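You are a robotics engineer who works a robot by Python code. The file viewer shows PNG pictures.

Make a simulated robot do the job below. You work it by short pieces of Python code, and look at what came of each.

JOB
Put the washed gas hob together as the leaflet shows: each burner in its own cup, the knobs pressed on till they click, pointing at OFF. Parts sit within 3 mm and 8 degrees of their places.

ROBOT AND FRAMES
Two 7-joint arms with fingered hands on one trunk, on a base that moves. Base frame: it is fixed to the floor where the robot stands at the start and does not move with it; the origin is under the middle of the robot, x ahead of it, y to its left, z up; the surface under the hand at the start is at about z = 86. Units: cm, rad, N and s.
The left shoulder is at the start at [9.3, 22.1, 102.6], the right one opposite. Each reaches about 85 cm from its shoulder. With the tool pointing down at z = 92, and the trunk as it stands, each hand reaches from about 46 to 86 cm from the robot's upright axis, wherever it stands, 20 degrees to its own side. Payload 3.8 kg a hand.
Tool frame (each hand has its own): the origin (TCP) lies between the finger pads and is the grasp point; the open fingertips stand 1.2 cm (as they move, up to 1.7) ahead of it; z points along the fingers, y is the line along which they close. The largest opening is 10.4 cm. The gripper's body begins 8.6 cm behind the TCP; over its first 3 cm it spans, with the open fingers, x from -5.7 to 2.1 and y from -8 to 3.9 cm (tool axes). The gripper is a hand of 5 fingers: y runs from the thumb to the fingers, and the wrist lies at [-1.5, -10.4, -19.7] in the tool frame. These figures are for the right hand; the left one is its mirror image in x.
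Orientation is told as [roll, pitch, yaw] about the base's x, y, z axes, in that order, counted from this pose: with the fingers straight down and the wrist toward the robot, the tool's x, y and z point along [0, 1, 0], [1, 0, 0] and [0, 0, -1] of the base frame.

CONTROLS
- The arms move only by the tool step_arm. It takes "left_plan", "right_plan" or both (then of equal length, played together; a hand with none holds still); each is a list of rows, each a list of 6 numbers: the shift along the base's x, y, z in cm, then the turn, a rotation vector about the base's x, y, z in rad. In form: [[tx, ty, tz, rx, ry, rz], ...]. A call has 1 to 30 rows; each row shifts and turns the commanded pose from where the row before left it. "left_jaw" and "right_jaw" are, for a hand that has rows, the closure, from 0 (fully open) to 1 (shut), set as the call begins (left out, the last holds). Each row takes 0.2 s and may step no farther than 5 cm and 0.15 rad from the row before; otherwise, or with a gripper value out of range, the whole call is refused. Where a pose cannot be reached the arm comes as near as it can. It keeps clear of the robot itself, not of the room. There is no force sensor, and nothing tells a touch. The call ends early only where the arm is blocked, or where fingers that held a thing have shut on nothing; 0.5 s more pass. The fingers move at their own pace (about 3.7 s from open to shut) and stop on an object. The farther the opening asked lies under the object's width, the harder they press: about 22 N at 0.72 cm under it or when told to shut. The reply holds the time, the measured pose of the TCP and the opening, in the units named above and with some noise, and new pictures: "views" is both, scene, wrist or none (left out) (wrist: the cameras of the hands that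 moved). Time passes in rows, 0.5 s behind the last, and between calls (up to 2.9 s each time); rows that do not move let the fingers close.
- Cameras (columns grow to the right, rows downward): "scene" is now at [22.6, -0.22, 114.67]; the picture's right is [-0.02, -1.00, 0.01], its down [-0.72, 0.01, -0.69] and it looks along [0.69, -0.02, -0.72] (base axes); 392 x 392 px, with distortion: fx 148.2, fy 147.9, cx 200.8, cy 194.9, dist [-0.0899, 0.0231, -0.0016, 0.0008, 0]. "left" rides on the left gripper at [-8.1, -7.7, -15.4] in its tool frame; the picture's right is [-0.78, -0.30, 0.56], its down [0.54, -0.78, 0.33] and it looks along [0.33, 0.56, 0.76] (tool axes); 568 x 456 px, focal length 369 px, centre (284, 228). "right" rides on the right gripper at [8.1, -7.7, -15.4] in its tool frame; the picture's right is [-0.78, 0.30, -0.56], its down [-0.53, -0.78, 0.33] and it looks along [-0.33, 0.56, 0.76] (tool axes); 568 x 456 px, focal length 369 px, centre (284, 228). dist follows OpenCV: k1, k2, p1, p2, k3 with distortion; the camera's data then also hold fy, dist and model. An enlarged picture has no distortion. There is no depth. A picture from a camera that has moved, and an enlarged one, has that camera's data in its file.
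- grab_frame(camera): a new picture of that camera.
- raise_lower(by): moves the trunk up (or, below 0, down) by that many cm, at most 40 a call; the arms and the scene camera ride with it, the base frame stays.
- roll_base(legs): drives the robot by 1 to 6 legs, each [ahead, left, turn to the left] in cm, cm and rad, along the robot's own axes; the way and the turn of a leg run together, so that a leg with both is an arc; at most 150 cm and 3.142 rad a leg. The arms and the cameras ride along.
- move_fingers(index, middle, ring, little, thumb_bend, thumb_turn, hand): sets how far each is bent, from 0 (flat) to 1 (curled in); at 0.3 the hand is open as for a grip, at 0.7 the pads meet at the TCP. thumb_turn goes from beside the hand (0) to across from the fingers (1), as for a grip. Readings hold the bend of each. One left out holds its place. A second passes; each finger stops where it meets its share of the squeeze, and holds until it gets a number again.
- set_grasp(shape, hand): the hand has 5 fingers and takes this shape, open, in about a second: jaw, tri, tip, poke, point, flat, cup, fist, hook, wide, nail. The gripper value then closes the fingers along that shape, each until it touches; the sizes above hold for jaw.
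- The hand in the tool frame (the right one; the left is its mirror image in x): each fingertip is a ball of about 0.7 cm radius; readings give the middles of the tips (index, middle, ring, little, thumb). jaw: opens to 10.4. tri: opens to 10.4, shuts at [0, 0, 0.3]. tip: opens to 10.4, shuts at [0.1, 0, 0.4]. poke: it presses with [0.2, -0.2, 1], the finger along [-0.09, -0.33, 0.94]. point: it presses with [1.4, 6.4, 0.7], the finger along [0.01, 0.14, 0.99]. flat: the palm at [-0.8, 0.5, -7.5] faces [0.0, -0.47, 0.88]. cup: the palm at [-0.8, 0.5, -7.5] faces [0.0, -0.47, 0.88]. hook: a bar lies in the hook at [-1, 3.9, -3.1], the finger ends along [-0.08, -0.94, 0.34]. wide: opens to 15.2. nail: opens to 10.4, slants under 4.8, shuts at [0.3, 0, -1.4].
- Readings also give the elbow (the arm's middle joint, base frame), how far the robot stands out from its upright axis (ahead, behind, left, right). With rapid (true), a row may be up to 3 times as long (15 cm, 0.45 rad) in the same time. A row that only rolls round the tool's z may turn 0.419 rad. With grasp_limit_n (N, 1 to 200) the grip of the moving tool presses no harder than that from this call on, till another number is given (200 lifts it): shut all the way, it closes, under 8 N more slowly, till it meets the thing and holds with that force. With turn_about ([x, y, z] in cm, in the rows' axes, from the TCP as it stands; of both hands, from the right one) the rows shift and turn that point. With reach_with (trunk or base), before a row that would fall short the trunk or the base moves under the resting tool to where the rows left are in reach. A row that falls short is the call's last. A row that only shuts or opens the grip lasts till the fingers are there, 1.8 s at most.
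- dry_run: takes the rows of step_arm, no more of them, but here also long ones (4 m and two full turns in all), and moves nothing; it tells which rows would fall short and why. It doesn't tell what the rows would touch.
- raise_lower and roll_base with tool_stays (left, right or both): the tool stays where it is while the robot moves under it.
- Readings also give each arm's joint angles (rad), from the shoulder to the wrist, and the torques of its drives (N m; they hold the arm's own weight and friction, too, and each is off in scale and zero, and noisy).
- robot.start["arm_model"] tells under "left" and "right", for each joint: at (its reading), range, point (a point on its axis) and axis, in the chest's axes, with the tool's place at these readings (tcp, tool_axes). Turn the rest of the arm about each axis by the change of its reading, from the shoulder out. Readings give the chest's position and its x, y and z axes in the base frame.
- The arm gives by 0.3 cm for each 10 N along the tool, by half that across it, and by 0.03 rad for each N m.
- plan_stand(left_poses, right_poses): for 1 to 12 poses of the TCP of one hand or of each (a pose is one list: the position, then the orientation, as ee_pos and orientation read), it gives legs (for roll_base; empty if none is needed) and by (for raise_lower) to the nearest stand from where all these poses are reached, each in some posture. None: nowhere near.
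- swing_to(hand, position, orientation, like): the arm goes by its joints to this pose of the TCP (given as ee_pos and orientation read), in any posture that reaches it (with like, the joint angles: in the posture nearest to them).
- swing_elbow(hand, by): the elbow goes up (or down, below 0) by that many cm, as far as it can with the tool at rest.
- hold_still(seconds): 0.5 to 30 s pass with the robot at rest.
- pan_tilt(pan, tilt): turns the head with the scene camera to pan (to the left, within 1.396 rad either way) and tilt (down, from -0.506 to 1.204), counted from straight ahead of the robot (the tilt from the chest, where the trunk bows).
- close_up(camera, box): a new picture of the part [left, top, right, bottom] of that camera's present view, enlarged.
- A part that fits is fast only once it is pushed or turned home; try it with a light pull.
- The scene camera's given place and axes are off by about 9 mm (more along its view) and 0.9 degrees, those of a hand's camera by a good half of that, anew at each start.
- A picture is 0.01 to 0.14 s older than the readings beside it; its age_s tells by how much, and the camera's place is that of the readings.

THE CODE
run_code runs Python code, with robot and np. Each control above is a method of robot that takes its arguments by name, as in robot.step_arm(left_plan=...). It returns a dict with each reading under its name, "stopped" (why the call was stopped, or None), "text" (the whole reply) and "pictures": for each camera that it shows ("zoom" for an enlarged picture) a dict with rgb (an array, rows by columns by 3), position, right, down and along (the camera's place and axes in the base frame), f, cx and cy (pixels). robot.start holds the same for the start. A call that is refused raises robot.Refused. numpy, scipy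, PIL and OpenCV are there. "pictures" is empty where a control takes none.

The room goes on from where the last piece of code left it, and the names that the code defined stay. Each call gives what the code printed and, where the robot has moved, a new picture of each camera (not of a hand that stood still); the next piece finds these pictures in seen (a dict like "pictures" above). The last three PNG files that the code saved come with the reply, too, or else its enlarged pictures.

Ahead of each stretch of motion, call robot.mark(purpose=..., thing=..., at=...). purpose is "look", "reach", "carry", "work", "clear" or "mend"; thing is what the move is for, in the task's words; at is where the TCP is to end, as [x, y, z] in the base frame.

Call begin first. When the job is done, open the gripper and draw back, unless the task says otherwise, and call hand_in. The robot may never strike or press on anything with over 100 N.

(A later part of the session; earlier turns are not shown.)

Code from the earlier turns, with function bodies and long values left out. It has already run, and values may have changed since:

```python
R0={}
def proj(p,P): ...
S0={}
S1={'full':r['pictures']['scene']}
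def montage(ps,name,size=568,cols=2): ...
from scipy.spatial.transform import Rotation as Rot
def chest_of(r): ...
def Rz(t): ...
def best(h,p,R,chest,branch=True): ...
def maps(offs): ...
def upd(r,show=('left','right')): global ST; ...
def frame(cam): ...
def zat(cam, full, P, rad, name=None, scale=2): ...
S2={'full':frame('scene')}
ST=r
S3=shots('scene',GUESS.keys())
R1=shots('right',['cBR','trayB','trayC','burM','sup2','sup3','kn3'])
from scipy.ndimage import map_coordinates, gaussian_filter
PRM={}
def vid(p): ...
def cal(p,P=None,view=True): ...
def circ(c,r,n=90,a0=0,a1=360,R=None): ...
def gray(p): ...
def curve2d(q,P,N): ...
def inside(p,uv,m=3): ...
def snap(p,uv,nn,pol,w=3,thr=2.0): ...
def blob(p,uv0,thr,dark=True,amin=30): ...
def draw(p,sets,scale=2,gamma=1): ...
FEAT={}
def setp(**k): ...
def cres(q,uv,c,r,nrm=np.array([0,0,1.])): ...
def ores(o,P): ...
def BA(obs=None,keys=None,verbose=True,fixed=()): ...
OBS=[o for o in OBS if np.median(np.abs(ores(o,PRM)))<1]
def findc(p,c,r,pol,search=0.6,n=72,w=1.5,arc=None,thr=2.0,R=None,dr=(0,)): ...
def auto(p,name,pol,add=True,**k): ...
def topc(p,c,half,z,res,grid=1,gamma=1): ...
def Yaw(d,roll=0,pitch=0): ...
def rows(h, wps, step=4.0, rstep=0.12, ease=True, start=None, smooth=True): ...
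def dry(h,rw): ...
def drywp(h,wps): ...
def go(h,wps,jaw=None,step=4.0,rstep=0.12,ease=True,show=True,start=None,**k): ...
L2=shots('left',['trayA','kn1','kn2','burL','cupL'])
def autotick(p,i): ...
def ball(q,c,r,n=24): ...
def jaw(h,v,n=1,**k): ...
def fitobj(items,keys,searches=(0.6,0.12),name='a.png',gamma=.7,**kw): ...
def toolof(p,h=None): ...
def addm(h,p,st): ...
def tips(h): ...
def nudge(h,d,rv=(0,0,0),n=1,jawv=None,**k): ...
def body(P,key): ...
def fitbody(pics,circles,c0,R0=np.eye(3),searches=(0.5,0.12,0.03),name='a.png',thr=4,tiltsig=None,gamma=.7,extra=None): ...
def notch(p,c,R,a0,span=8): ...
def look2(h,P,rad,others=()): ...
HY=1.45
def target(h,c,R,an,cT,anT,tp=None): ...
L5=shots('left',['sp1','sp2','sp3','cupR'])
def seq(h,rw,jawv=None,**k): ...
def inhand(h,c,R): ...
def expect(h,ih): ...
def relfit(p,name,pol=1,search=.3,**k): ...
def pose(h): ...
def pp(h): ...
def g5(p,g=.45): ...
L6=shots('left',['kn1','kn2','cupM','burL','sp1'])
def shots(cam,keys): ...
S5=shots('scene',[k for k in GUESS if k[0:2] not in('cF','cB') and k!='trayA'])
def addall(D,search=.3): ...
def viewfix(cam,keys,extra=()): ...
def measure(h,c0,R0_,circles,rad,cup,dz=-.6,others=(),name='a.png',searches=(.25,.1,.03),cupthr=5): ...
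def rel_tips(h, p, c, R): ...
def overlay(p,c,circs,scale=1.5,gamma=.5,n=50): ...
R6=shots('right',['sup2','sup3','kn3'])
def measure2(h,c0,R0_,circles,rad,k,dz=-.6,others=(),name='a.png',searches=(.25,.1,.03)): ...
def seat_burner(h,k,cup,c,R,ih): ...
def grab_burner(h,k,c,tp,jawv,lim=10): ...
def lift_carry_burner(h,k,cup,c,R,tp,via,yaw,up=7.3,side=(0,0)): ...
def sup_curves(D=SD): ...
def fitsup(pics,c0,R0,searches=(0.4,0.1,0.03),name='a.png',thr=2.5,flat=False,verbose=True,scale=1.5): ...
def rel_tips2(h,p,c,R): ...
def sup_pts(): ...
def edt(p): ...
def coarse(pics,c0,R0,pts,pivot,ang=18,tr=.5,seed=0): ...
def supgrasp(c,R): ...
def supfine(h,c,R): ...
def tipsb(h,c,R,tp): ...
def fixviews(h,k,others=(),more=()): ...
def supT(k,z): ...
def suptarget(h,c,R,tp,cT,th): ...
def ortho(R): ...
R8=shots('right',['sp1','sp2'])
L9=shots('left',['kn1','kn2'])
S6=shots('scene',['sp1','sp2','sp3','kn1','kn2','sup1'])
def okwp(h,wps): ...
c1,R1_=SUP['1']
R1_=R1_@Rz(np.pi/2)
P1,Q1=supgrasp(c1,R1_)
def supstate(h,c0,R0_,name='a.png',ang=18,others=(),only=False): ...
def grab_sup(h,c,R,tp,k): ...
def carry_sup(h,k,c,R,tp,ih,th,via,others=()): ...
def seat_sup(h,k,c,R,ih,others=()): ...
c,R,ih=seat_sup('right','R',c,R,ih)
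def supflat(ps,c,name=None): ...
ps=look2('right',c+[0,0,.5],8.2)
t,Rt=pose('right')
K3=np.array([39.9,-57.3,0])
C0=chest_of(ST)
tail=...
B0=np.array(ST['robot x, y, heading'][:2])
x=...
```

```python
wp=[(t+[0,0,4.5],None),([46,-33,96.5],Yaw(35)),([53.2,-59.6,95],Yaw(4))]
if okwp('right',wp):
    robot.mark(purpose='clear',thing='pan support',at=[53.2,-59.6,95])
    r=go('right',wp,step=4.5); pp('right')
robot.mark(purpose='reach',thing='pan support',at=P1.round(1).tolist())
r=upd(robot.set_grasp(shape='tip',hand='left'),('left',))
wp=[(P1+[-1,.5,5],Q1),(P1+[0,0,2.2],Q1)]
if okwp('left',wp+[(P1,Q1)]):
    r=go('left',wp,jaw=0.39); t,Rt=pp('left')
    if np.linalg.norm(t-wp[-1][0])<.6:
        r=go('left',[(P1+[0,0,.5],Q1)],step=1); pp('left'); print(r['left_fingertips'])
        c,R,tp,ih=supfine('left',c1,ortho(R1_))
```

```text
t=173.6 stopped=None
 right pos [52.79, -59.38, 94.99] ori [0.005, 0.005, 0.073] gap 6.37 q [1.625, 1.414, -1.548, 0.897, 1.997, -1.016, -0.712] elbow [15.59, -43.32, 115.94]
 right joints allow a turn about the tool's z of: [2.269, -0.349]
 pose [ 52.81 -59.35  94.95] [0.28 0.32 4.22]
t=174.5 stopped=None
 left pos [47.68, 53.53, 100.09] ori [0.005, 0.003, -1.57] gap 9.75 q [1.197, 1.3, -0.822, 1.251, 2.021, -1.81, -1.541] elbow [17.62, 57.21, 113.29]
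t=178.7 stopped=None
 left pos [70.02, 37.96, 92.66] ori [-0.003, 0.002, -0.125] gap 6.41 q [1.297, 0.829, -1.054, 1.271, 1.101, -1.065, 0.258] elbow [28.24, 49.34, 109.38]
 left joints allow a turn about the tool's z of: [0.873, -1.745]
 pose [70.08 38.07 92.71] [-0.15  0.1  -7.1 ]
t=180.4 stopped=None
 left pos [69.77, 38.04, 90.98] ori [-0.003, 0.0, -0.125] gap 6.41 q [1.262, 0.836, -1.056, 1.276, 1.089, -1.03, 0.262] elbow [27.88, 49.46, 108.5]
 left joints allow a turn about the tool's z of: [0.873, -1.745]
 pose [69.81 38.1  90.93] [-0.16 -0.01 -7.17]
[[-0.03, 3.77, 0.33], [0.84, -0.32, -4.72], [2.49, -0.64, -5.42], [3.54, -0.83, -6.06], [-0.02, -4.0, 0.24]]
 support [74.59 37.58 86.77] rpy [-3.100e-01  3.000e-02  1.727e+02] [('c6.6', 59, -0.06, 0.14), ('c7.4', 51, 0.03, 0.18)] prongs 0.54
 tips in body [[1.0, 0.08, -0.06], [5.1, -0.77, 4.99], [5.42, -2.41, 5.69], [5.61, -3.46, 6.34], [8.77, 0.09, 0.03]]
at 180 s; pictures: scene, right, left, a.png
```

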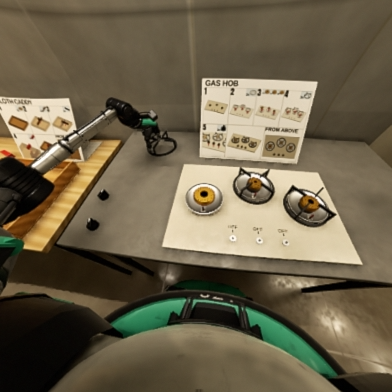

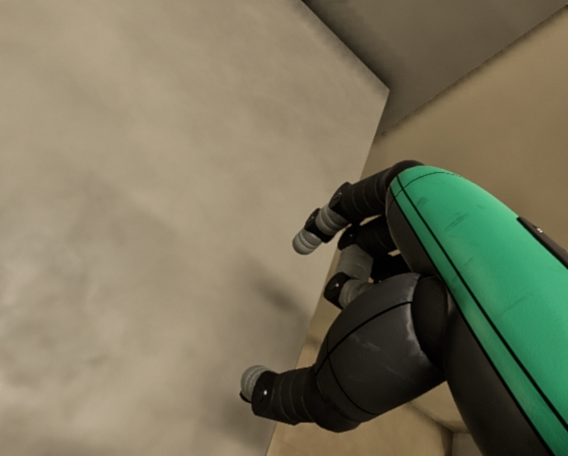

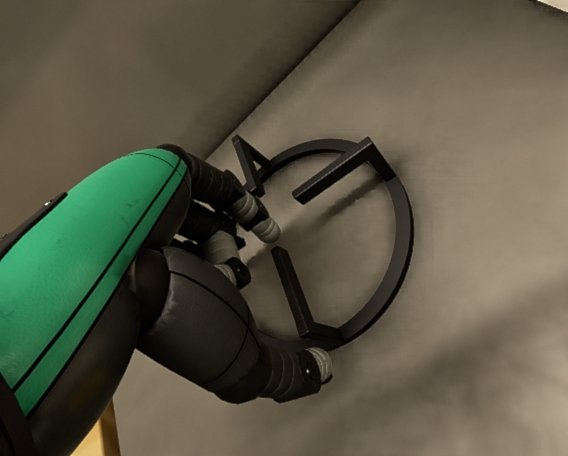

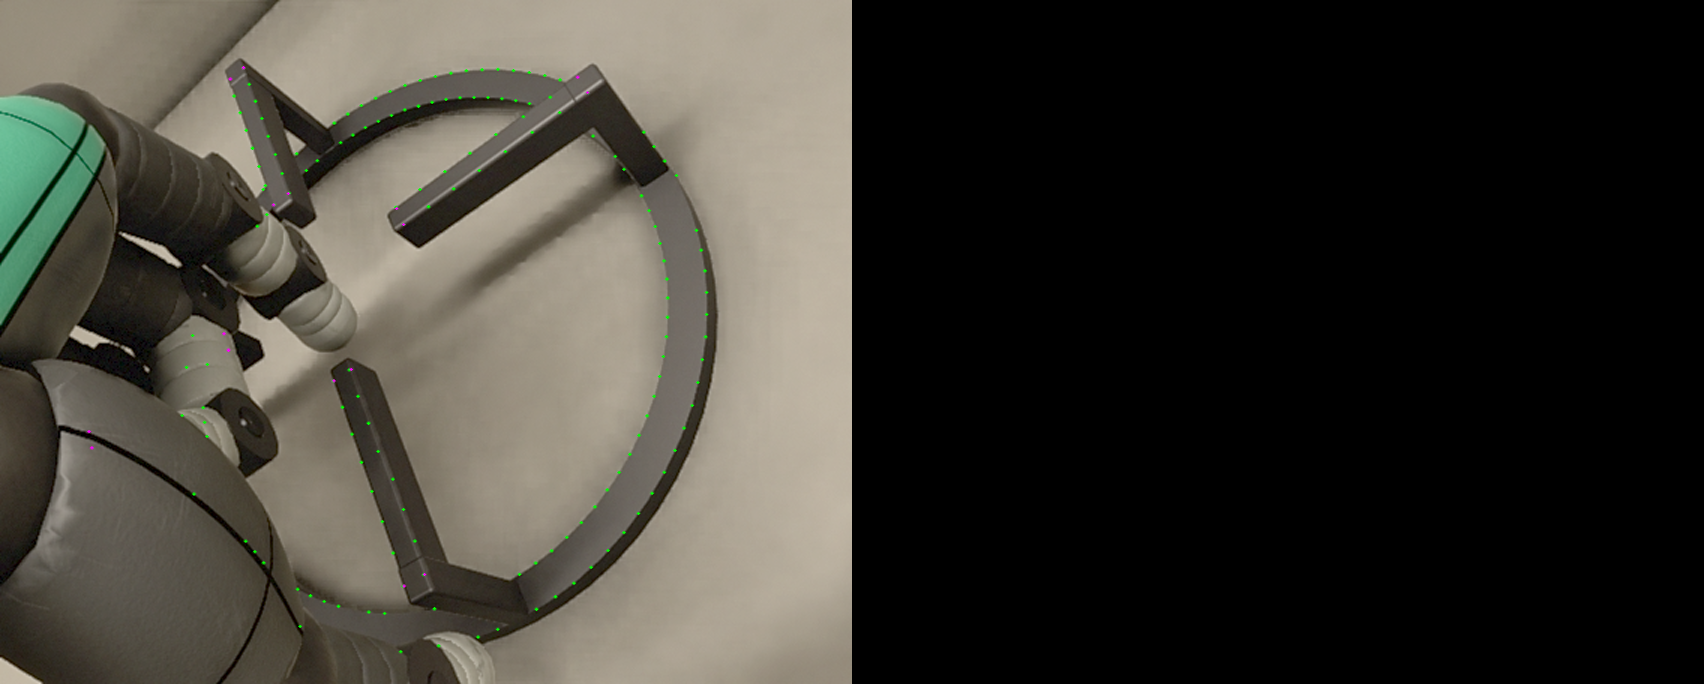

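```python
via=[([68,38,96],None),([55,33,96.6],Yaw(-25))]
if okwp('left',via+[([41.4,16,96.6],Yaw(-43.5)),([41.4,16,91.6],None)]):
    ok,c,R,tp,ih=grab_sup('left',c,R,tp,'L')
    if ok: c,R,ih=carry_sup('left','L',c,R,tp,ih,135+HY,via)
```

```text
t=181.1 stopped=None
 left pos [69.97, 38.11, 90.39] ori [-0.003, 0.002, -0.125] gap 6.41 q [1.255, 0.829, -1.056, 1.262, 1.089, -1.019, 0.255] elbow [27.83, 49.35, 108.44]
 left joints allow a turn about the tool's z of: [0.873, -1.745]
 pose [69.94 38.14 90.4 ] [-0.16  0.07 -7.16]
 support [74.5  37.53 86.85] rpy [-1.3000e-01  1.0000e-01  1.7269e+02] [('c6.6', 59, -0.03, 0.15), ('c7.4', 47, 0.03, 0.13)] prongs 0.49
 tips in body [[0.86, -0.03, -0.61], [4.95, -0.89, 4.43], [5.28, -2.53, 5.13], [5.47, -3.58, 5.77], [8.63, -0.01, -0.53]]
t=182.8 stopped=None
 left pos [69.97, 38.13, 90.41] ori [-0.003, 0.0, -0.125] gap 4.47 q [1.255, 0.829, -1.056, 1.262, 1.087, -1.019, 0.255] elbow [27.83, 49.35, 108.44]
 left joints allow a turn about the tool's z of: [0.873, -1.745]
 pose [69.94 38.16 90.41] [-0.16 -0.01 -7.15]
 coarse [ 0.05  0.05 -0.13] [ 1.4 -0.1 -0. ] 0.269
 support [74.51 37.53 86.84] rpy [-1.1000e-01  1.2000e-01  1.7267e+02] [('c6.6', 55, -0.07, 0.13), ('c7.4', 48, 0.02, 0.15)] prongs 0.41
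 tips in body [[1.79, -0.06, -0.69], [5.02, -1.02, 5.34], [5.24, -2.59, 6.03], [5.49, -3.71, 6.59], [7.81, -0.06, -0.57]]
 ring bottom lowest z 86.02 tilt 0.2
t=184.0 stopped=None
 left pos [70.0, 38.14, 92.8] ori [-0.001, -0.001, -0.123] gap 4.47 q [1.288, 0.838, -1.04, 1.285, 1.094, -1.072, 0.258] elbow [28.3, 49.38, 109.43]
 left joints allow a turn about the tool's z of: [1.047, -1.745]
 pose [69.94 38.18 92.84] [-0.05 -0.07 -7.07]
 coarse [ 0.08  0.2  -0.44] [ 2.1 -1.7 -0.2] 0.292
 support [74.49 37.61 88.73] rpy [ -1.29   1.93 172.59] [('c6.6', 44, -0.22, 0.56), ('c7.4', 37, 0.24, 0.65)] prongs 0.5
 tips in body [[1.92, 0.1, -0.17], [5.18, -0.61, 6.1], [5.34, -2.3, 6.81], [5.6, -3.41, 7.23], [7.94, 0.11, -0.23]]
 ring bottom lowest z 87.63 tilt 2.3
[41.26323849 15.96389157 94.0122753 ] [  1.47531734  -1.84862406 -43.22595094]
t=187.9 stopped=None
 left pos [41.4, 15.77, 93.89] ori [0.031, -0.031, -0.752] gap 4.47 q [1.1, 1.093, -1.101, 2.452, 0.974, -1.155, 0.564] elbow [21.78, 54.32, 108.73]
 left joints allow a turn about the tool's z of: [3.665, -2.094]
 pose [41.36 15.73 93.86] [  1.82  -1.77 -43.1 ]
v86 [-0.0483, 0.0476, 0.0017, 0.0004, 0.0001, -0.0012] +- 
v87 [-0.0074, -0.0078, 0.0182, -0.0001, -0.0, -0.0003] +- 
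median res 0.16 worst [('buL_t', 87, 0.2), ('buL_t', 86, 0.19), ('trL_rim', 86, 0.13), ('trL_rim', 87, 0.13)]
 coarse [-0.24 -0.08  0.31] [-2.4 -0.2  0.2] 0.241
 support [44.78 12.58 90.18] rpy [  2.13  -1.65 136.86] [('c6.6', 54, -0.04, 0.19), ('c7.4', 52, -0.02, 0.16), ('c6.6', 54, 0.06, 0.19), ('c7.4', 61, 0.17, 0.18)] prongs 0.4
 tips in body [[1.75, -0.07, -0.42], [5.1, -1.09, 5.71], [5.26, -2.81, 6.35], [5.51, -3.94, 6.72], [7.84, -0.12, -0.6]]
 ring bottom lowest z 89.03 tilt 2.7
[-0.02624767 -0.15905431] [-0.02138575 -0.05369358]
at 188 s; pictures: scene, left, a.png
```

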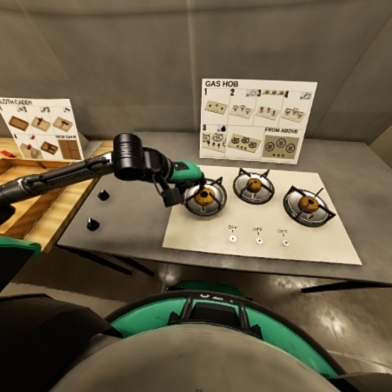

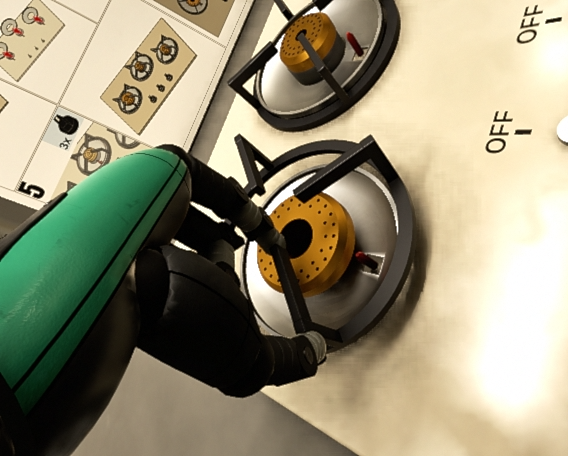

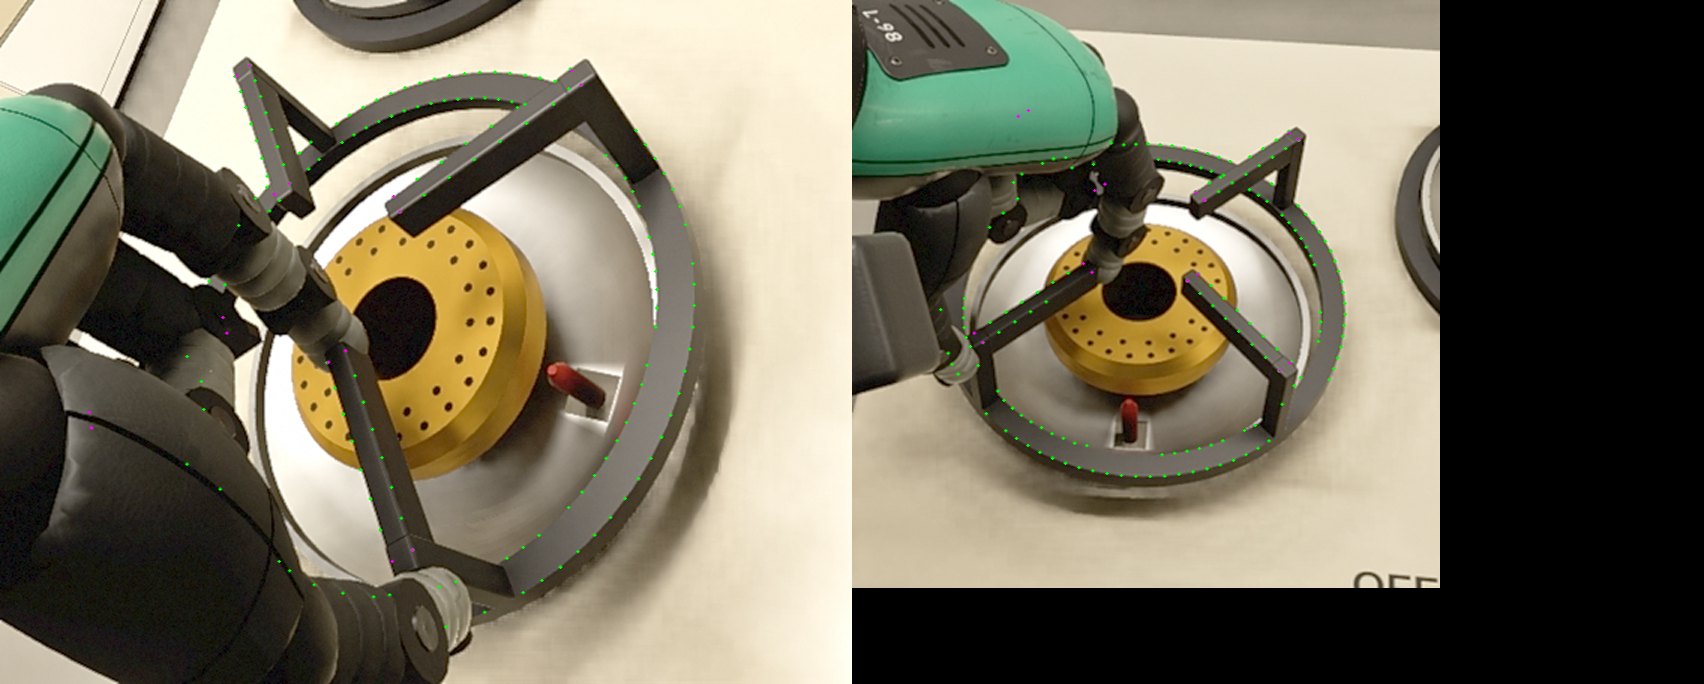

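```python
t,Rt=pose('left'); tpx=(c-ortho(R@ih[1].T)@ih[0],ortho(R@ih[1].T))
tT,RT=suptarget('left',c,R,tpx,np.r_[.7*PRM['trL']+.3*PRM['cupL'],PRM['ztr'][0]+.8+.3],135+HY)
d=np.r_[tT-tpx[0],Rot.from_matrix(RT@tpx[1].T).as_rotvec()]; print(np.round(d,3))
seq('left',[d/2,d/2])
fixviews('left','L'); c0,R0_=expect('left',ih); c,R,tp,ih=supstate('left',c0,R0_,ang=6); print(c[:2]-PRM['trL'])
if R[2,2]>np.cos(np.radians(1.5)): c,R,ih=seat_sup('left','L',c,R,ih)
ps=look2('left',c+[0,0,.5],8.2); x=supflat(ps,c,'b.png'); print(x-PRM['cupL'])
```

```text
[ 0.152  0.285 -0.488 -0.037  0.029 -0.007]
t=188.6 stopped=None
 left pos [41.43, 16.27, 93.44] ori [-0.019, -0.038, -0.758] gap 4.47 q [1.079, 1.131, -1.087, 2.426, 1.042, -1.084, 0.52] elbow [20.75, 54.55, 109.08]
 left joints allow a turn about the tool's z of: [3.665, -2.094]
 pose [41.43 16.29 93.5 ] [ -1.17  -2.16 -43.45]
v88 [-0.0177, -0.0949, 0.1336, 0.0005, 0.0003, 0.0004] +- 
v87 [-0.008, -0.009, 0.014, -0.0001, 0.0001, -0.0004] +- 
median res 0.16499999999999998 worst [('buL_t', 87, 0.24), ('trL_rim', 88, 0.21), ('trL_rim', 87, 0.12), ('buL_t', 88, 0.11)]
 coarse [ 0.15 -0.09 -0.05] [-0.6  0.   0.1] 0.251
 support [44.88 12.9  89.9 ] rpy [  0.39  -0.36 136.5 ] [('c6.6', 48, -0.02, 0.15), ('c7.4', 49, 0.06, 0.15), ('c6.6', 56, -0.06, 0.21), ('c7.4', 61, -0.03, 0.12)] prongs 0.49
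 tips in body [[1.74, -0.05, -0.45], [5.09, -1.19, 5.66], [5.25, -2.92, 6.27], [5.5, -4.05, 6.63], [7.83, -0.12, -0.64]]
 ring bottom lowest z 89.03 tilt 0.5
[0.07369246 0.15904587]
t=189.7 stopped=None
 left pos [41.38, 15.96, 92.57] ori [-0.019, -0.038, -0.758] gap 4.47 q [1.096, 1.133, -1.136, 2.426, 1.012, -1.063, 0.538] elbow [20.68, 54.6, 109.24]
 left joints allow a turn about the tool's z of: [3.665, -2.094]
 pose [41.33 16.02 92.58] [ -1.14  -2.18 -43.41]
v77 [0.0022, -0.0028, 0.0143, -0.0002, 0.0002, -0.0001] +- 
v89 [-0.0606, -0.1051, 0.1373, 0.0004, 0.0004, 0.0002] +- 
median res 0.135 worst [('trL_rim', 89, 0.17), ('buL_t', 89, 0.14), ('buL_t', 77, 0.13), ('trL_rim', 77, 0.08)]
 coarse [ 0.14 -0.04 -0.14] [ 0.3  0.3 -0.1] 0.251
 support [44.79 12.67 88.9 ] rpy [  0.27  -0.59 136.48] [('c6.6', 43, -0.1, 0.22), ('c7.4', 50, 0.1, 0.16), ('c6.6', 54, -0.1, 0.32), ('c7.4', 61, 0.24, 0.38)] prongs 0.41
 tips in body [[1.77, -0.05, -0.39], [5.1, -1.18, 5.73], [5.25, -2.91, 6.34], [5.51, -4.04, 6.7], [7.86, -0.11, -0.56]]
 ring bottom lowest z 88.01 tilt 0.7
[-0.0152546 -0.0760355] [-0.01039269  0.02932524]
t=190.7 stopped=None
 left pos [41.35, 15.89, 91.53] ori [-0.021, -0.039, -0.76] gap 4.47 q [1.075, 1.131, -1.148, 2.419, 0.983, -1.045, 0.538] elbow [20.81, 54.53, 108.74]
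 left joints allow a turn about the tool's z of: [3.665, -2.094]
 pose [41.36 15.96 91.58] [ -1.16  -2.19 -43.53]
v90 [-0.0408, -0.0928, 0.0493, 0.0009, -0.0003, 0.0002] +- 
v77 [-0.0026, -0.0086, 0.0271, -0.0, -0.0, -0.0001] +- 
median res 0.125 worst [('trL_rim', 90, 0.22), ('buL_t', 90, 0.13), ('buL_t', 77, 0.12), ('trL_rim', 77, 0.1)]
 coarse [ 0.09 -0.02  0.12] [ 0.5 -0.4 -0. ] 0.26
 support [44.76 12.63 88.03] rpy [ 1.2000e-01 -4.0000e-02  1.3634e+02] [('c6.6', 45, -0.22, 0.35), ('c7.4', 49, 0.04, 0.2), ('c6.6', 53, -0.05, 0.24), ('c7.4', 63, 0.13, 0.15)] prongs 0.45
 tips in body [[1.75, -0.15, -0.55], [5.12, -1.12, 5.67], [5.28, -2.84, 6.3], [5.54, -3.97, 6.66], [7.84, -0.11, -0.64]]
 ring bottom lowest z 87.22 tilt 0.1
[-0.03985279 -0.11455021] [-0.03499087 -0.00918948]
   left [44.75 12.65] 30 56 0.17
   scene [44.75 12.62] 39 69 0.08
[-0.04462003 -0.00332774]
at 191 s; pictures: scene, left, a.png, b.png
```

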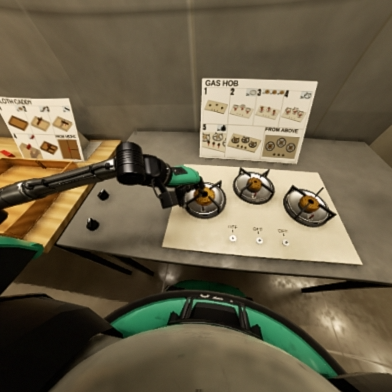

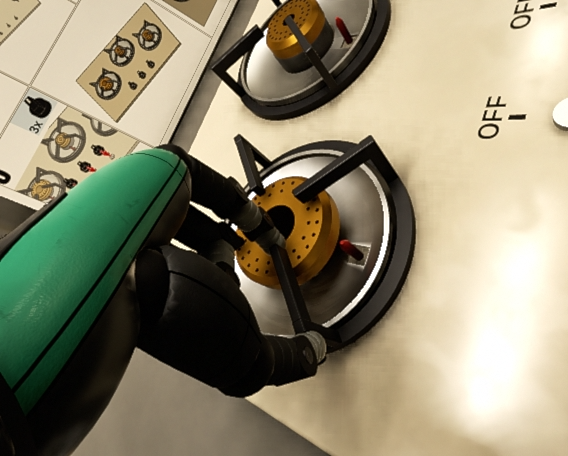

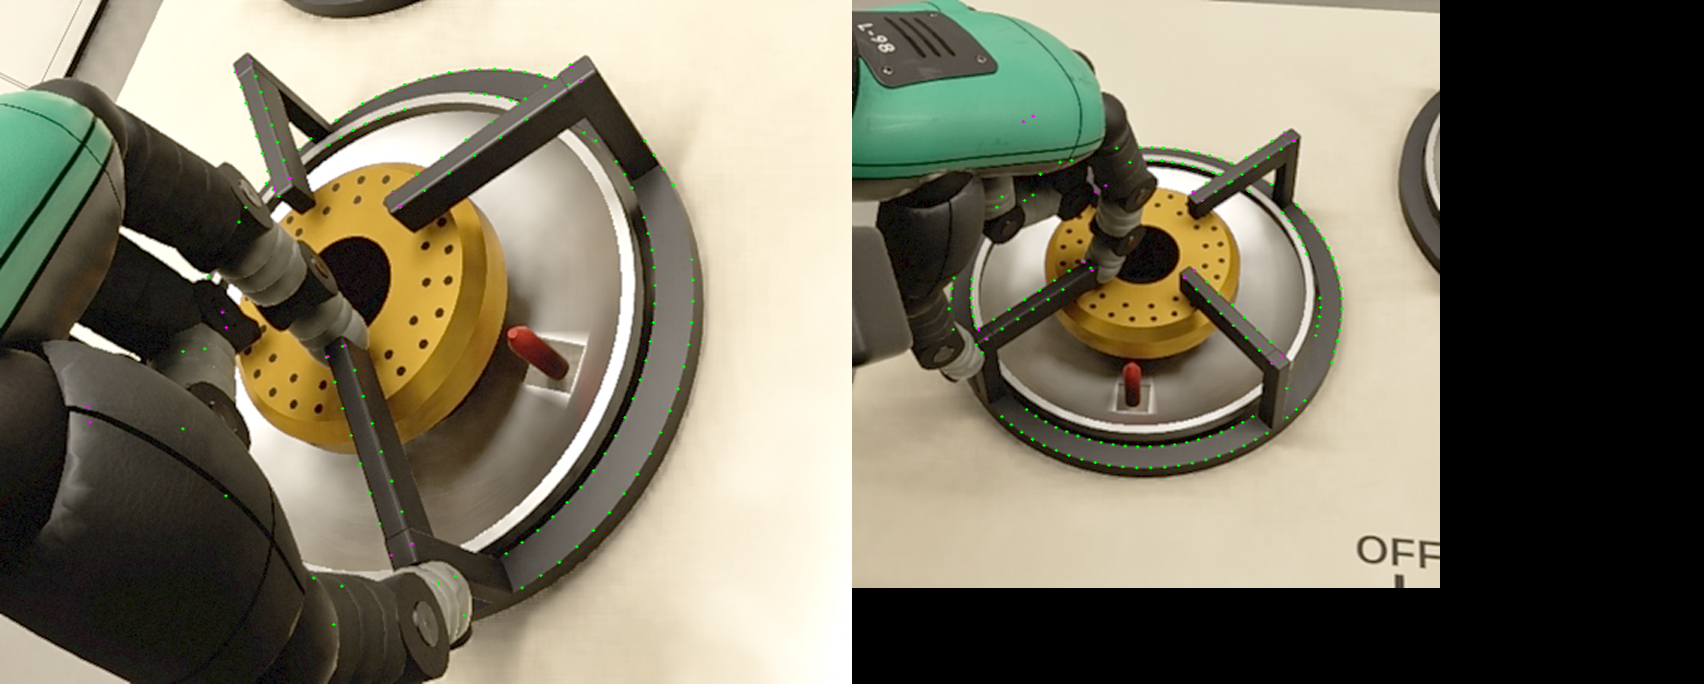

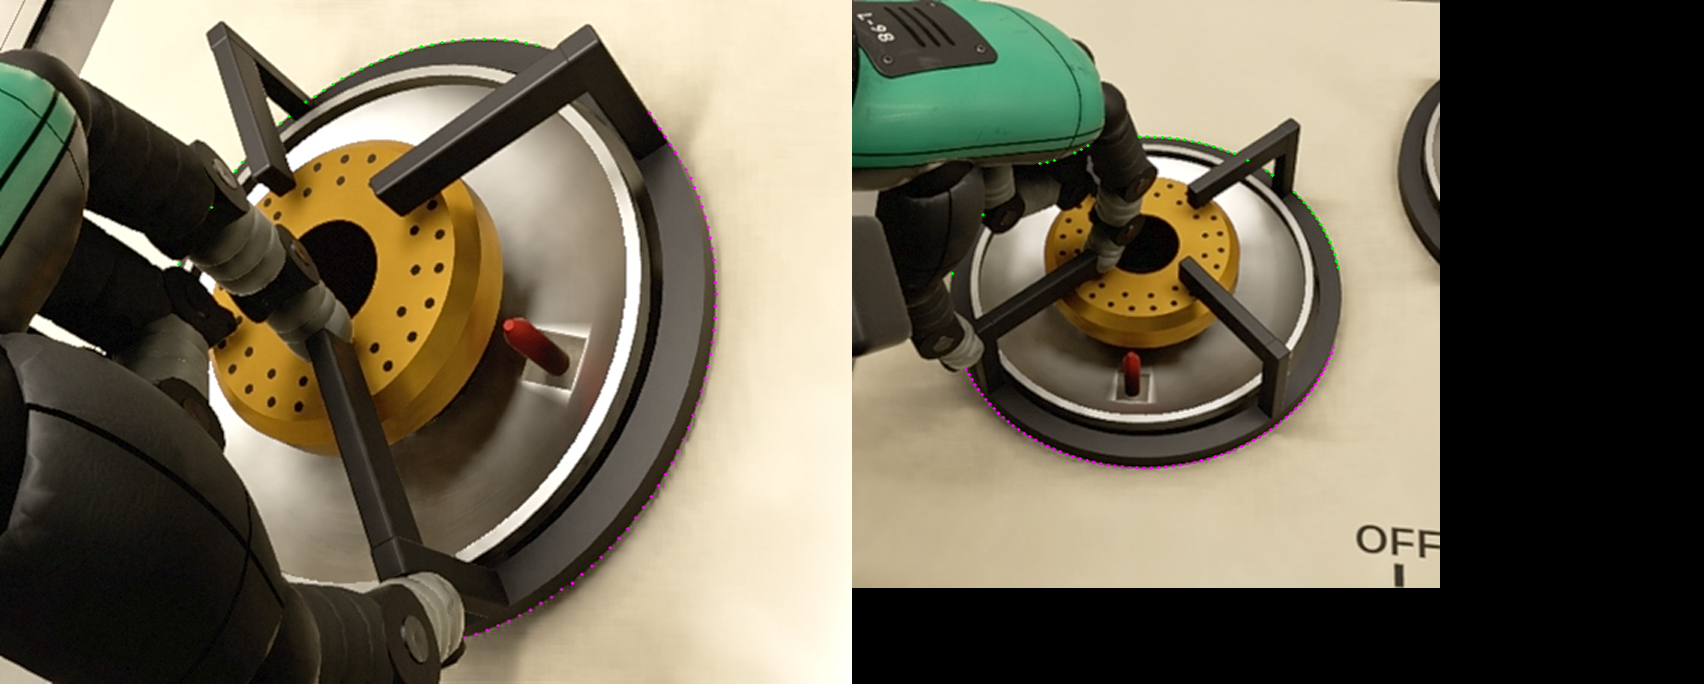

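```python
setp(kH=2.7,khb=1.2,krb=1.8,km0=.2,km1=1.55,kmw=.18)
def kcurves(P):
    H,m0,m1,w=P['kH'][0],P['km0'][0],P['km1'][0],P['kmw'][0]
    return [([m0,w,H],[m1,w,H],[0,1,0],10),([m0,-w,H],[m1,-w,H],[0,-1,0],10),([m0,-w,H],[m0,w,H],[-1,0,0],4),([m1,-w,H],[m1,w,H],[1,0,0],4)]
def fin_hidden(o,X):
    d=o-X; lo=np.array([-1.72,-.66,PRM['khb'][0]+.02]); hi=np.array([1.72,.66,PRM['kH'][0]+.04])
    t1=(lo-X)/d; t2=(hi-X)/d; a=np.minimum(t1,t2).max(1); b=np.maximum(t1,t2).min(1); return (a<b)&(b>0)
def markc(p,uv0):
    a=np.asarray(p['rgb']).astype(float); g=gray(p); return blob(p,uv0,150,dark=False,amin=15).mean(0)
def knob_obs(p,key,R0,s,thr=3,bottom=True):
    def bd(P):
        v=P[key]; return v[:3],Rot.from_rotvec(v[3:]).as_matrix()@R0
    c,R=bd(PRM); q=cal(p); g=gray(p); o=R.T@(q['position']-c); az=np.degrees(np.arctan2(o[1],o[0])); items=[]
    for i,(a,b,n,k) in enumerate(kcurves(PRM)):
        L=np.linspace(a,b,k+2)[1:-1]; uv=proj(q,c+L@R.T); d=uv[-1]-uv[0]; nn=np.array([d[1],-d[0]])/np.linalg.norm(d); nn*=np.sign(nn@(proj(q,c+R@(L[0]+.01*np.array(n)))[0]-uv[0])); items.append(('m',i,-1,uv,np.tile(nn,(k,1))))
    for nm,z,a0,a1,pol,n in(('t',PRM['khb'][0],0,360,0,72),('b',0,az-70,az+70,1,28))[:2 if bottom else 1]:
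        L,N=circ([0,0,z],PRM['krb'][0],n,a0,a1); ok=~fin_hidden(o,L); uv,nn=curve2d(q,c+L[ok]@R.T,N[ok]@R.T); items.append((nm,0,pol,uv,nn))
    sft=0
    if s>.04:
        UV=np.vstack([i[3] for i in items]); NN=np.vstack([i[4] for i in items]); PO=np.concatenate([np.full(len(i[3]),i[2]) for i in items]); ok=inside(p,UV)
        S=int(np.ceil(s*q['f']/((c-q['position'])@q['along']))); sh=np.array([(a,b) for a in range(-S,S+1) for b in range(-S,S+1)],float)
        Q=UV[ok][None]+sh[:,None]-.5; lg=np.log(g+12); f=lambda X: map_coordinates(lg,[X[...,1],X[...,0]],order=1,mode='nearest'); w=1.2 if s<.2 else 2.5
        d=f(Q+NN[ok]*w)-f(Q-NN[ok]*w); d=np.where(PO[ok]==0,np.abs(d),d*PO[ok]); sft=sh[(np.tanh(d/.4)*np.where(PO[ok]==-1,2,1)).sum(1).argmax()]
    ob=[]
    for nm,i,pol,uv,nn in items:
        e=snap(p,uv+sft,nn,pol,6 if s>.2 else(3 if s>.04 else 1.5),thr if nm!='m' else 12)
        if len(e)<2: continue
        if nm=='m':
            def fn(q,P,e=e,i=i):
                c,R=bd(P); a,b=kcurves(P)[i][:2]; u=proj(q,[c+R@a,c+R@b]); d=u[1]-u[0]; return (e-u[0])@np.array([d[1],-d[0]])/np.linalg.norm(d)
        else:
            def fn(q,P,e=e,nm=nm):
                c,R=bd(P); return cres(q,e,c+R[:,2]*(P['khb'][0] if nm=='t' else 0),P['krb'][0],R[:,2])
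        ob.append(dict(p=p,kind='f',name=nm,fn=fn,uv=e,sig=.4 if nm!='m' else .7))
    return ob
KV={'k3':([39.9,-57.3,86.07],94,[R0['kb'],R1['kn3'],R6['kn3'],S5['kn3']]),'k1':([42.1,50.8,86.07],-4,[L6['kn1'],L9['kn1'],S6['kn1'],S2['kn1']]),'k2':([30.7,48.2,86.07],27.5,[L6['kn2'],L9['kn2'],S6['kn2'],S3['kn2']])}
for k,(c_,y,_) in KV.items(): PRM[k]=np.r_[c_,0,0,0]
vk=['v%d'%vid(L6['kn1']),'v%d'%vid(L9['kn1'])]
for k in vk: PRM.setdefault(k,np.zeros(6))
for s in(.4,.25,.1,.1,.03):
    ob=[o for k,(c_,y,pl) in KV.items() for p in pl for o in knob_obs(p,k,Rz(np.radians(y)),s)]
    BA(ob+[o for o in OBS if 'v%d'%vid(o['p']) in vk],list(KV)+['kH','khb','krb','km0','km1','kmw']+vk,verbose=s<.05)
montage([draw(p,[np.vstack([o['uv'] for o in ob if o['p'] is p])],1,.5)[:,:480] for k in KV for p in KV[k][2]],'a.png',cols=4)
```

```text
k3 [39.82, -57.07, 86.05, -0.0, -0.0, 0.01] +- [0.002, 0.003, 0.005, 0.002, 0.002, 0.004]
k1 [42.2, 50.44, 86.05, 0.0, -0.0, -0.03] +- [0.011, 0.014, 0.016, 0.002, 0.002, 0.004]
k2 [30.36, 47.76, 86.05, 0.0, -0.0, 0.01] +- [0.008, 0.016, 0.017, 0.002, 0.002, 0.003]
kH [2.82] +- [0.006]
khb [1.28] +- [0.005]
krb [1.79] +- [0.001]
km0 [0.19] +- [0.003]
km1 [1.49] +- [0.004]
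kmw [0.17] +- [0.001]
v58 [0.0679, -0.0512, 0.0679, 0.0006, 0.0002, 0.0002] +- 
v72 [0.008, -0.0027, 0.0439, 0.0003, -0.0001, -0.001] +- 
median res 0.15 worst [('m', 73, 0.52), ('m', 5, 0.45), ('m', 3, 0.44), ('m', 73, 0.39), ('m', 4, 0.37), ('m', 73, 0.34), ('b', 5, 0.33), ('m', 2, 0.32)]
at 191 s; pictures: a.png
```

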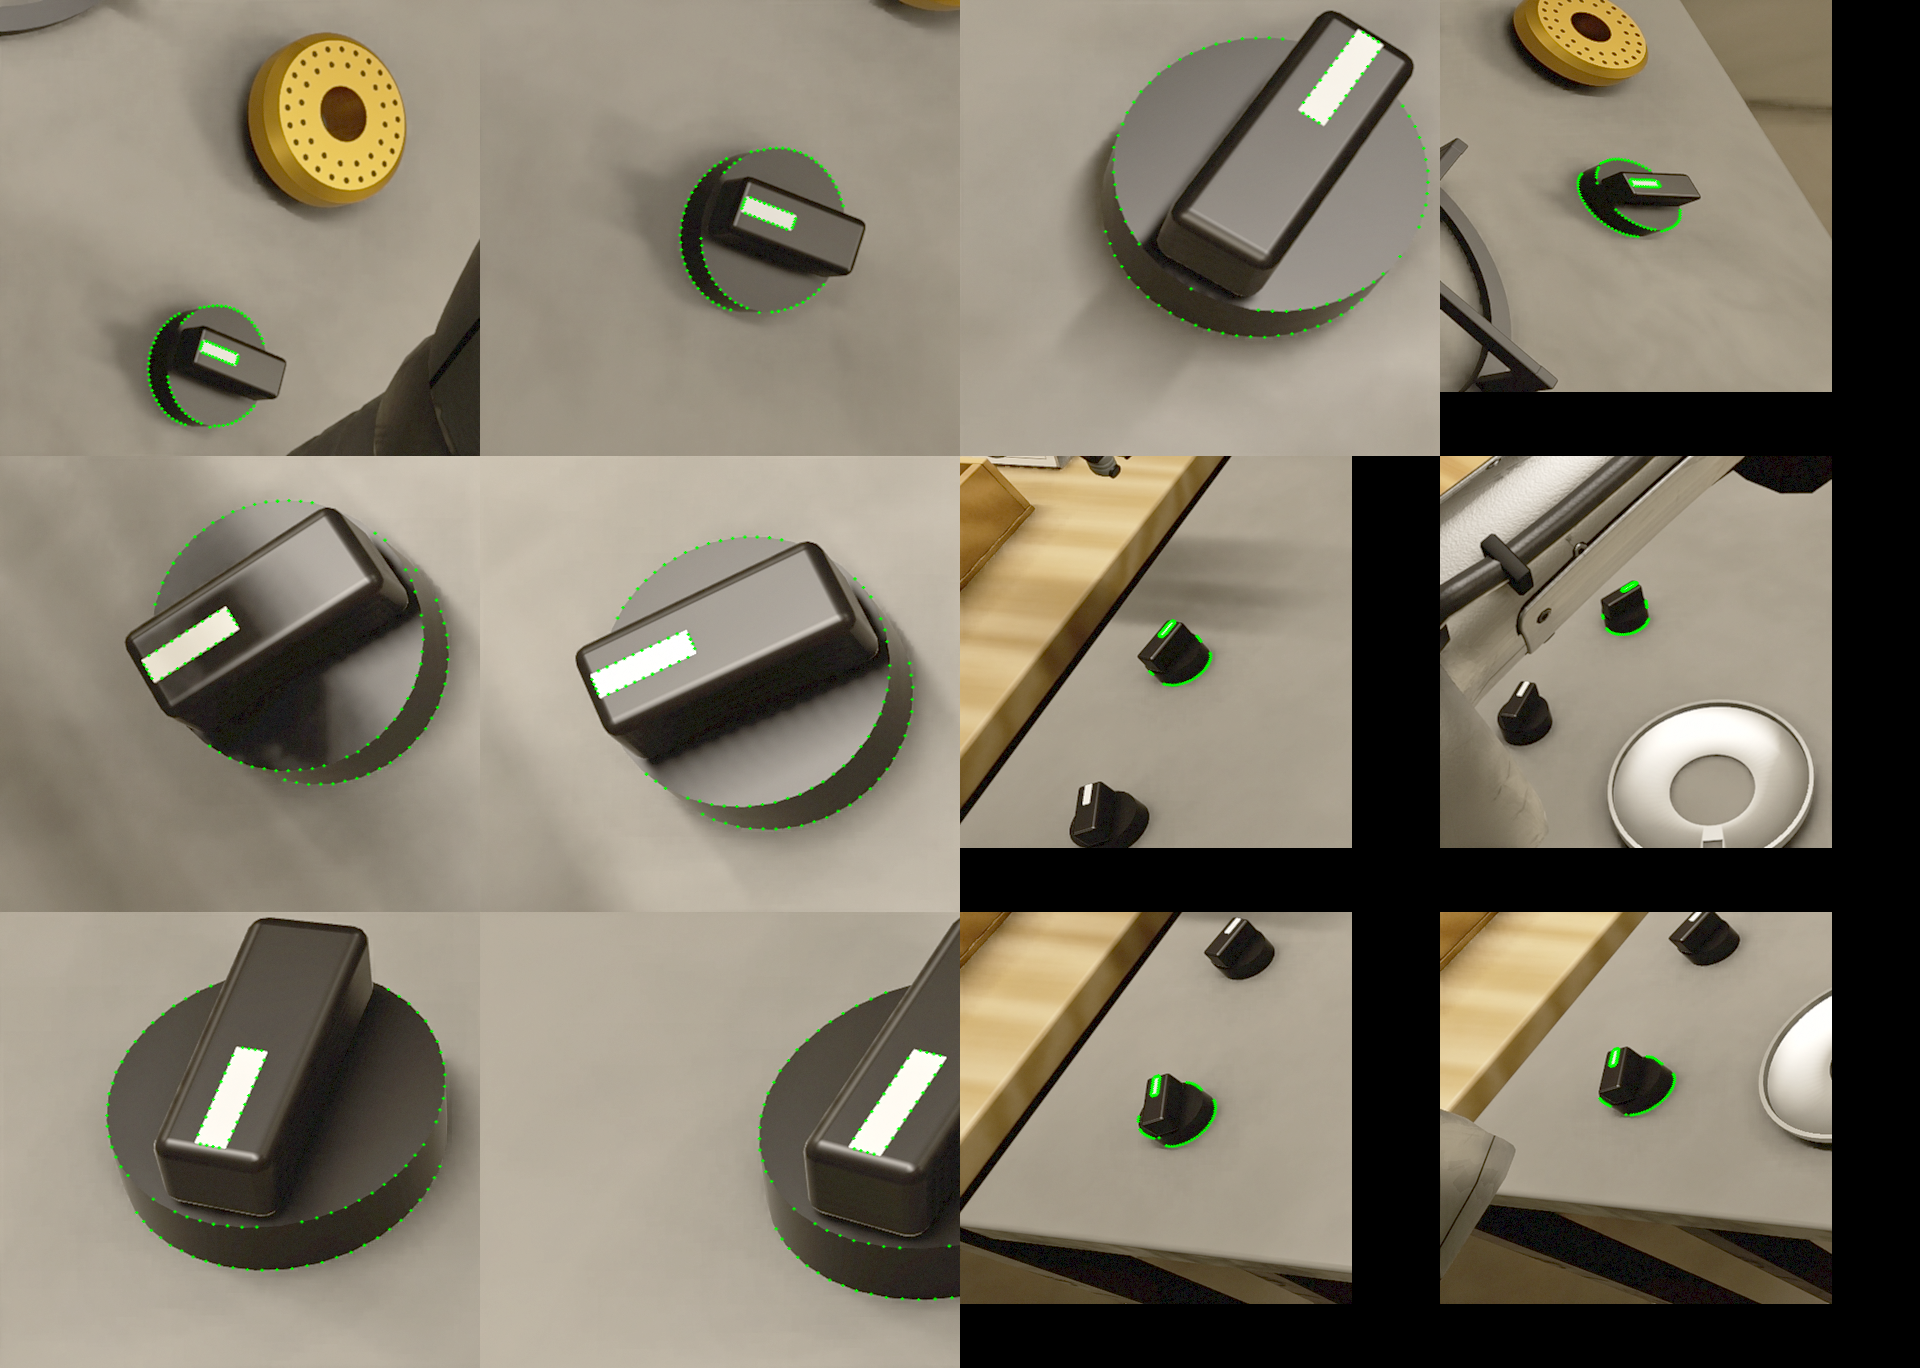

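```python
KN={k:(PRM[k][:3].copy(),Rot.from_rotvec([0,0,PRM[k][5]]).as_matrix()@Rz(np.radians(KV[k][1]))) for k in KV}
for k in KV: del PRM[k]
setp(zdisc=87.66,rdisc=.9,ztip=88.85,rtip=.2)
for i in '123':
    PRM['spn'+i]=PRM['tick'+i]-[2.5,.06]; FEAT['disc'+i]=('spn'+i,'zdisc','rdisc'); FEAT['stip'+i]=('spn'+i,'ztip','rtip')
SPV=[(S0['sp1'],1),(S0['sp1'],2),(S0['sp2'],3),(S1['sp1'],1),(S1['sp2'],2),(S3['sp1'],1),(S3['sp2'],2),(S3['sp3'],3),(L2['sp1'],1),(L5['sp1'],1),(L5['sp2'],2),(L5['sp3'],3),(R8['sp1'],1),(S5['sp3'],3),(S6['sp3'],3),(S6['sp2'],2)]
for s in(.08,.02):
    ee=[[auto(p,'disc%d'%i,0,search=s,thr=4,n=48),auto(p,'stip%d'%i,0,search=s*.7,thr=6,n=16)] for p,i in SPV]
    BA(verbose=['spn1','spn2','spn3','zdisc','rdisc','ztip','rtip','tick1','tick2','tick3','zhob'] if s<.05 else False,fixed=['kH','khb','krb','km0','km1','kmw'])
def crop(p,i,e):
    u=proj(cal(p),np.r_[PRM['spn%d'%i],88])[0]*2; im=draw(p,e,2); im=np.pad(im,((160,160),(160,160),(0,0))); return im[int(u[1]):int(u[1])+320,int(u[0]):int(u[0])+320]
montage([crop(p,i,e) for (p,i),e in zip(SPV,ee)],'a.png',cols=4)
robot.mark(purpose='clear',thing='pan support',at=[41.4,16,96])
nudge('left',[0,0,0],n=3,jawv=0.39)
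t,Rt=pose('left'); sh=np.array([-10,10.5])-ST['robot x, y, heading'][:2]
def kgrasp(c,R): return c+[0,0,2.35],Yaw(np.degrees(np.arctan2(R[1,0],R[0,0]))-90)
Pg,Rg=kgrasp(*KN['k2'])
wp=[(t+[0,0,4.5],None),([43,24,96.5],Yaw(-48)),(np.r_[Pg[:2]-sh,94],Rg)]
if okwp('left',wp):
    r=go('left',wp,step=4.5); pp('left')
    f=frame('scene'); f['cam']='scene'; addall(shots('scene',['sp1','sp3'])); 
    for k in 'LMR': print(k,supflat([zat('scene',cal(f),np.r_[PRM['cup'+k],88.5],8.2)],PRM['cup'+k])-PRM['cup'+k])
    robot.mark(purpose='reach',thing='knob',at=Pg.round(1).tolist())
    r=upd(robot.roll_base(legs=[[float(sh[0]),float(sh[1]),0]])); print(r['robot x, y, heading'])
```

```text
zhob [87.24] +- [0.157]
tick1 [34.56, 2.87] +- [0.029, 0.029]
tick2 [34.76, -4.63] +- [0.027, 0.027]
tick3 [34.96, -12.12] +- [0.026, 0.026]
zdisc [87.63] +- [0.157]
rdisc [0.9] +- [0.001]
ztip [88.77] +- [0.157]
rtip [0.2] +- [0.001]
spn1 [32.06, 2.8] +- [0.029, 0.03]
spn2 [32.26, -4.69] +- [0.027, 0.027]
spn3 [32.46, -12.19] +- [0.026, 0.026]
median res 0.11 worst [('stip1', 71, 0.43), ('burM_h', 37, 0.33), ('stip1', 3, 0.31), ('trM_rim', 25, 0.29), ('trayA2_rim', 3, 0.26), ('tick1', 73, 0.26), ('stip3', 18, 0.26), ('disc1', 14, 0.25)]
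t=192.4 stopped=None
 left pos [41.24, 16.07, 91.54] ori [-0.019, -0.036, -0.759] gap 6.49 q [1.075, 1.134, -1.148, 2.419, 0.984, -1.042, 0.534] elbow [20.24, 55.05, 109.0]
 left joints allow a turn about the tool's z of: [3.665, -2.094]
 pose [41.38 16.07 91.52] [ -1.11  -2.12 -43.51]
t=194.7 stopped=None
 left pos [43.96, 44.98, 93.93] ori [-0.002, -0.003, -1.083] gap 6.52 q [1.03, 1.691, -1.033, 1.883, 2.168, -1.056, -1.066] elbow [7.96, 58.93, 118.25]
 left joints allow a turn about the tool's z of: [2.443, -2.443]
 pose [43.91 45.01 93.96] [ -0.1   -0.18 -62.06]
   scene [44.69 12.63] 61 72 0.1
L [-0.1128314 -0.0081399]
   scene [52.18 -4.24] 58 72 0.16
M [-0.07189252 -0.07953587]
   scene [ 45.72 -21.24] 48 70 0.16
R [0.02265584 0.09293673]
t=196.6 stopped=None
 left pos [30.58, 47.69, 94.04] ori [-0.002, -0.001, -1.083] gap 6.52 q [1.031, 1.691, -1.031, 1.883, 2.164, -1.058, -1.061] elbow [-5.36, 61.39, 118.03]
 right pos [39.64, -56.53, 94.95] ori [0.001, 0.004, 0.073] gap 6.37 q [1.627, 1.417, -1.548, 0.904, 1.991, -1.012, -0.709] elbow [2.08, -40.27, 115.9]
[-9.8, 10.05, 0.014]
at 197 s; pictures: scene, right, left, a.png
```

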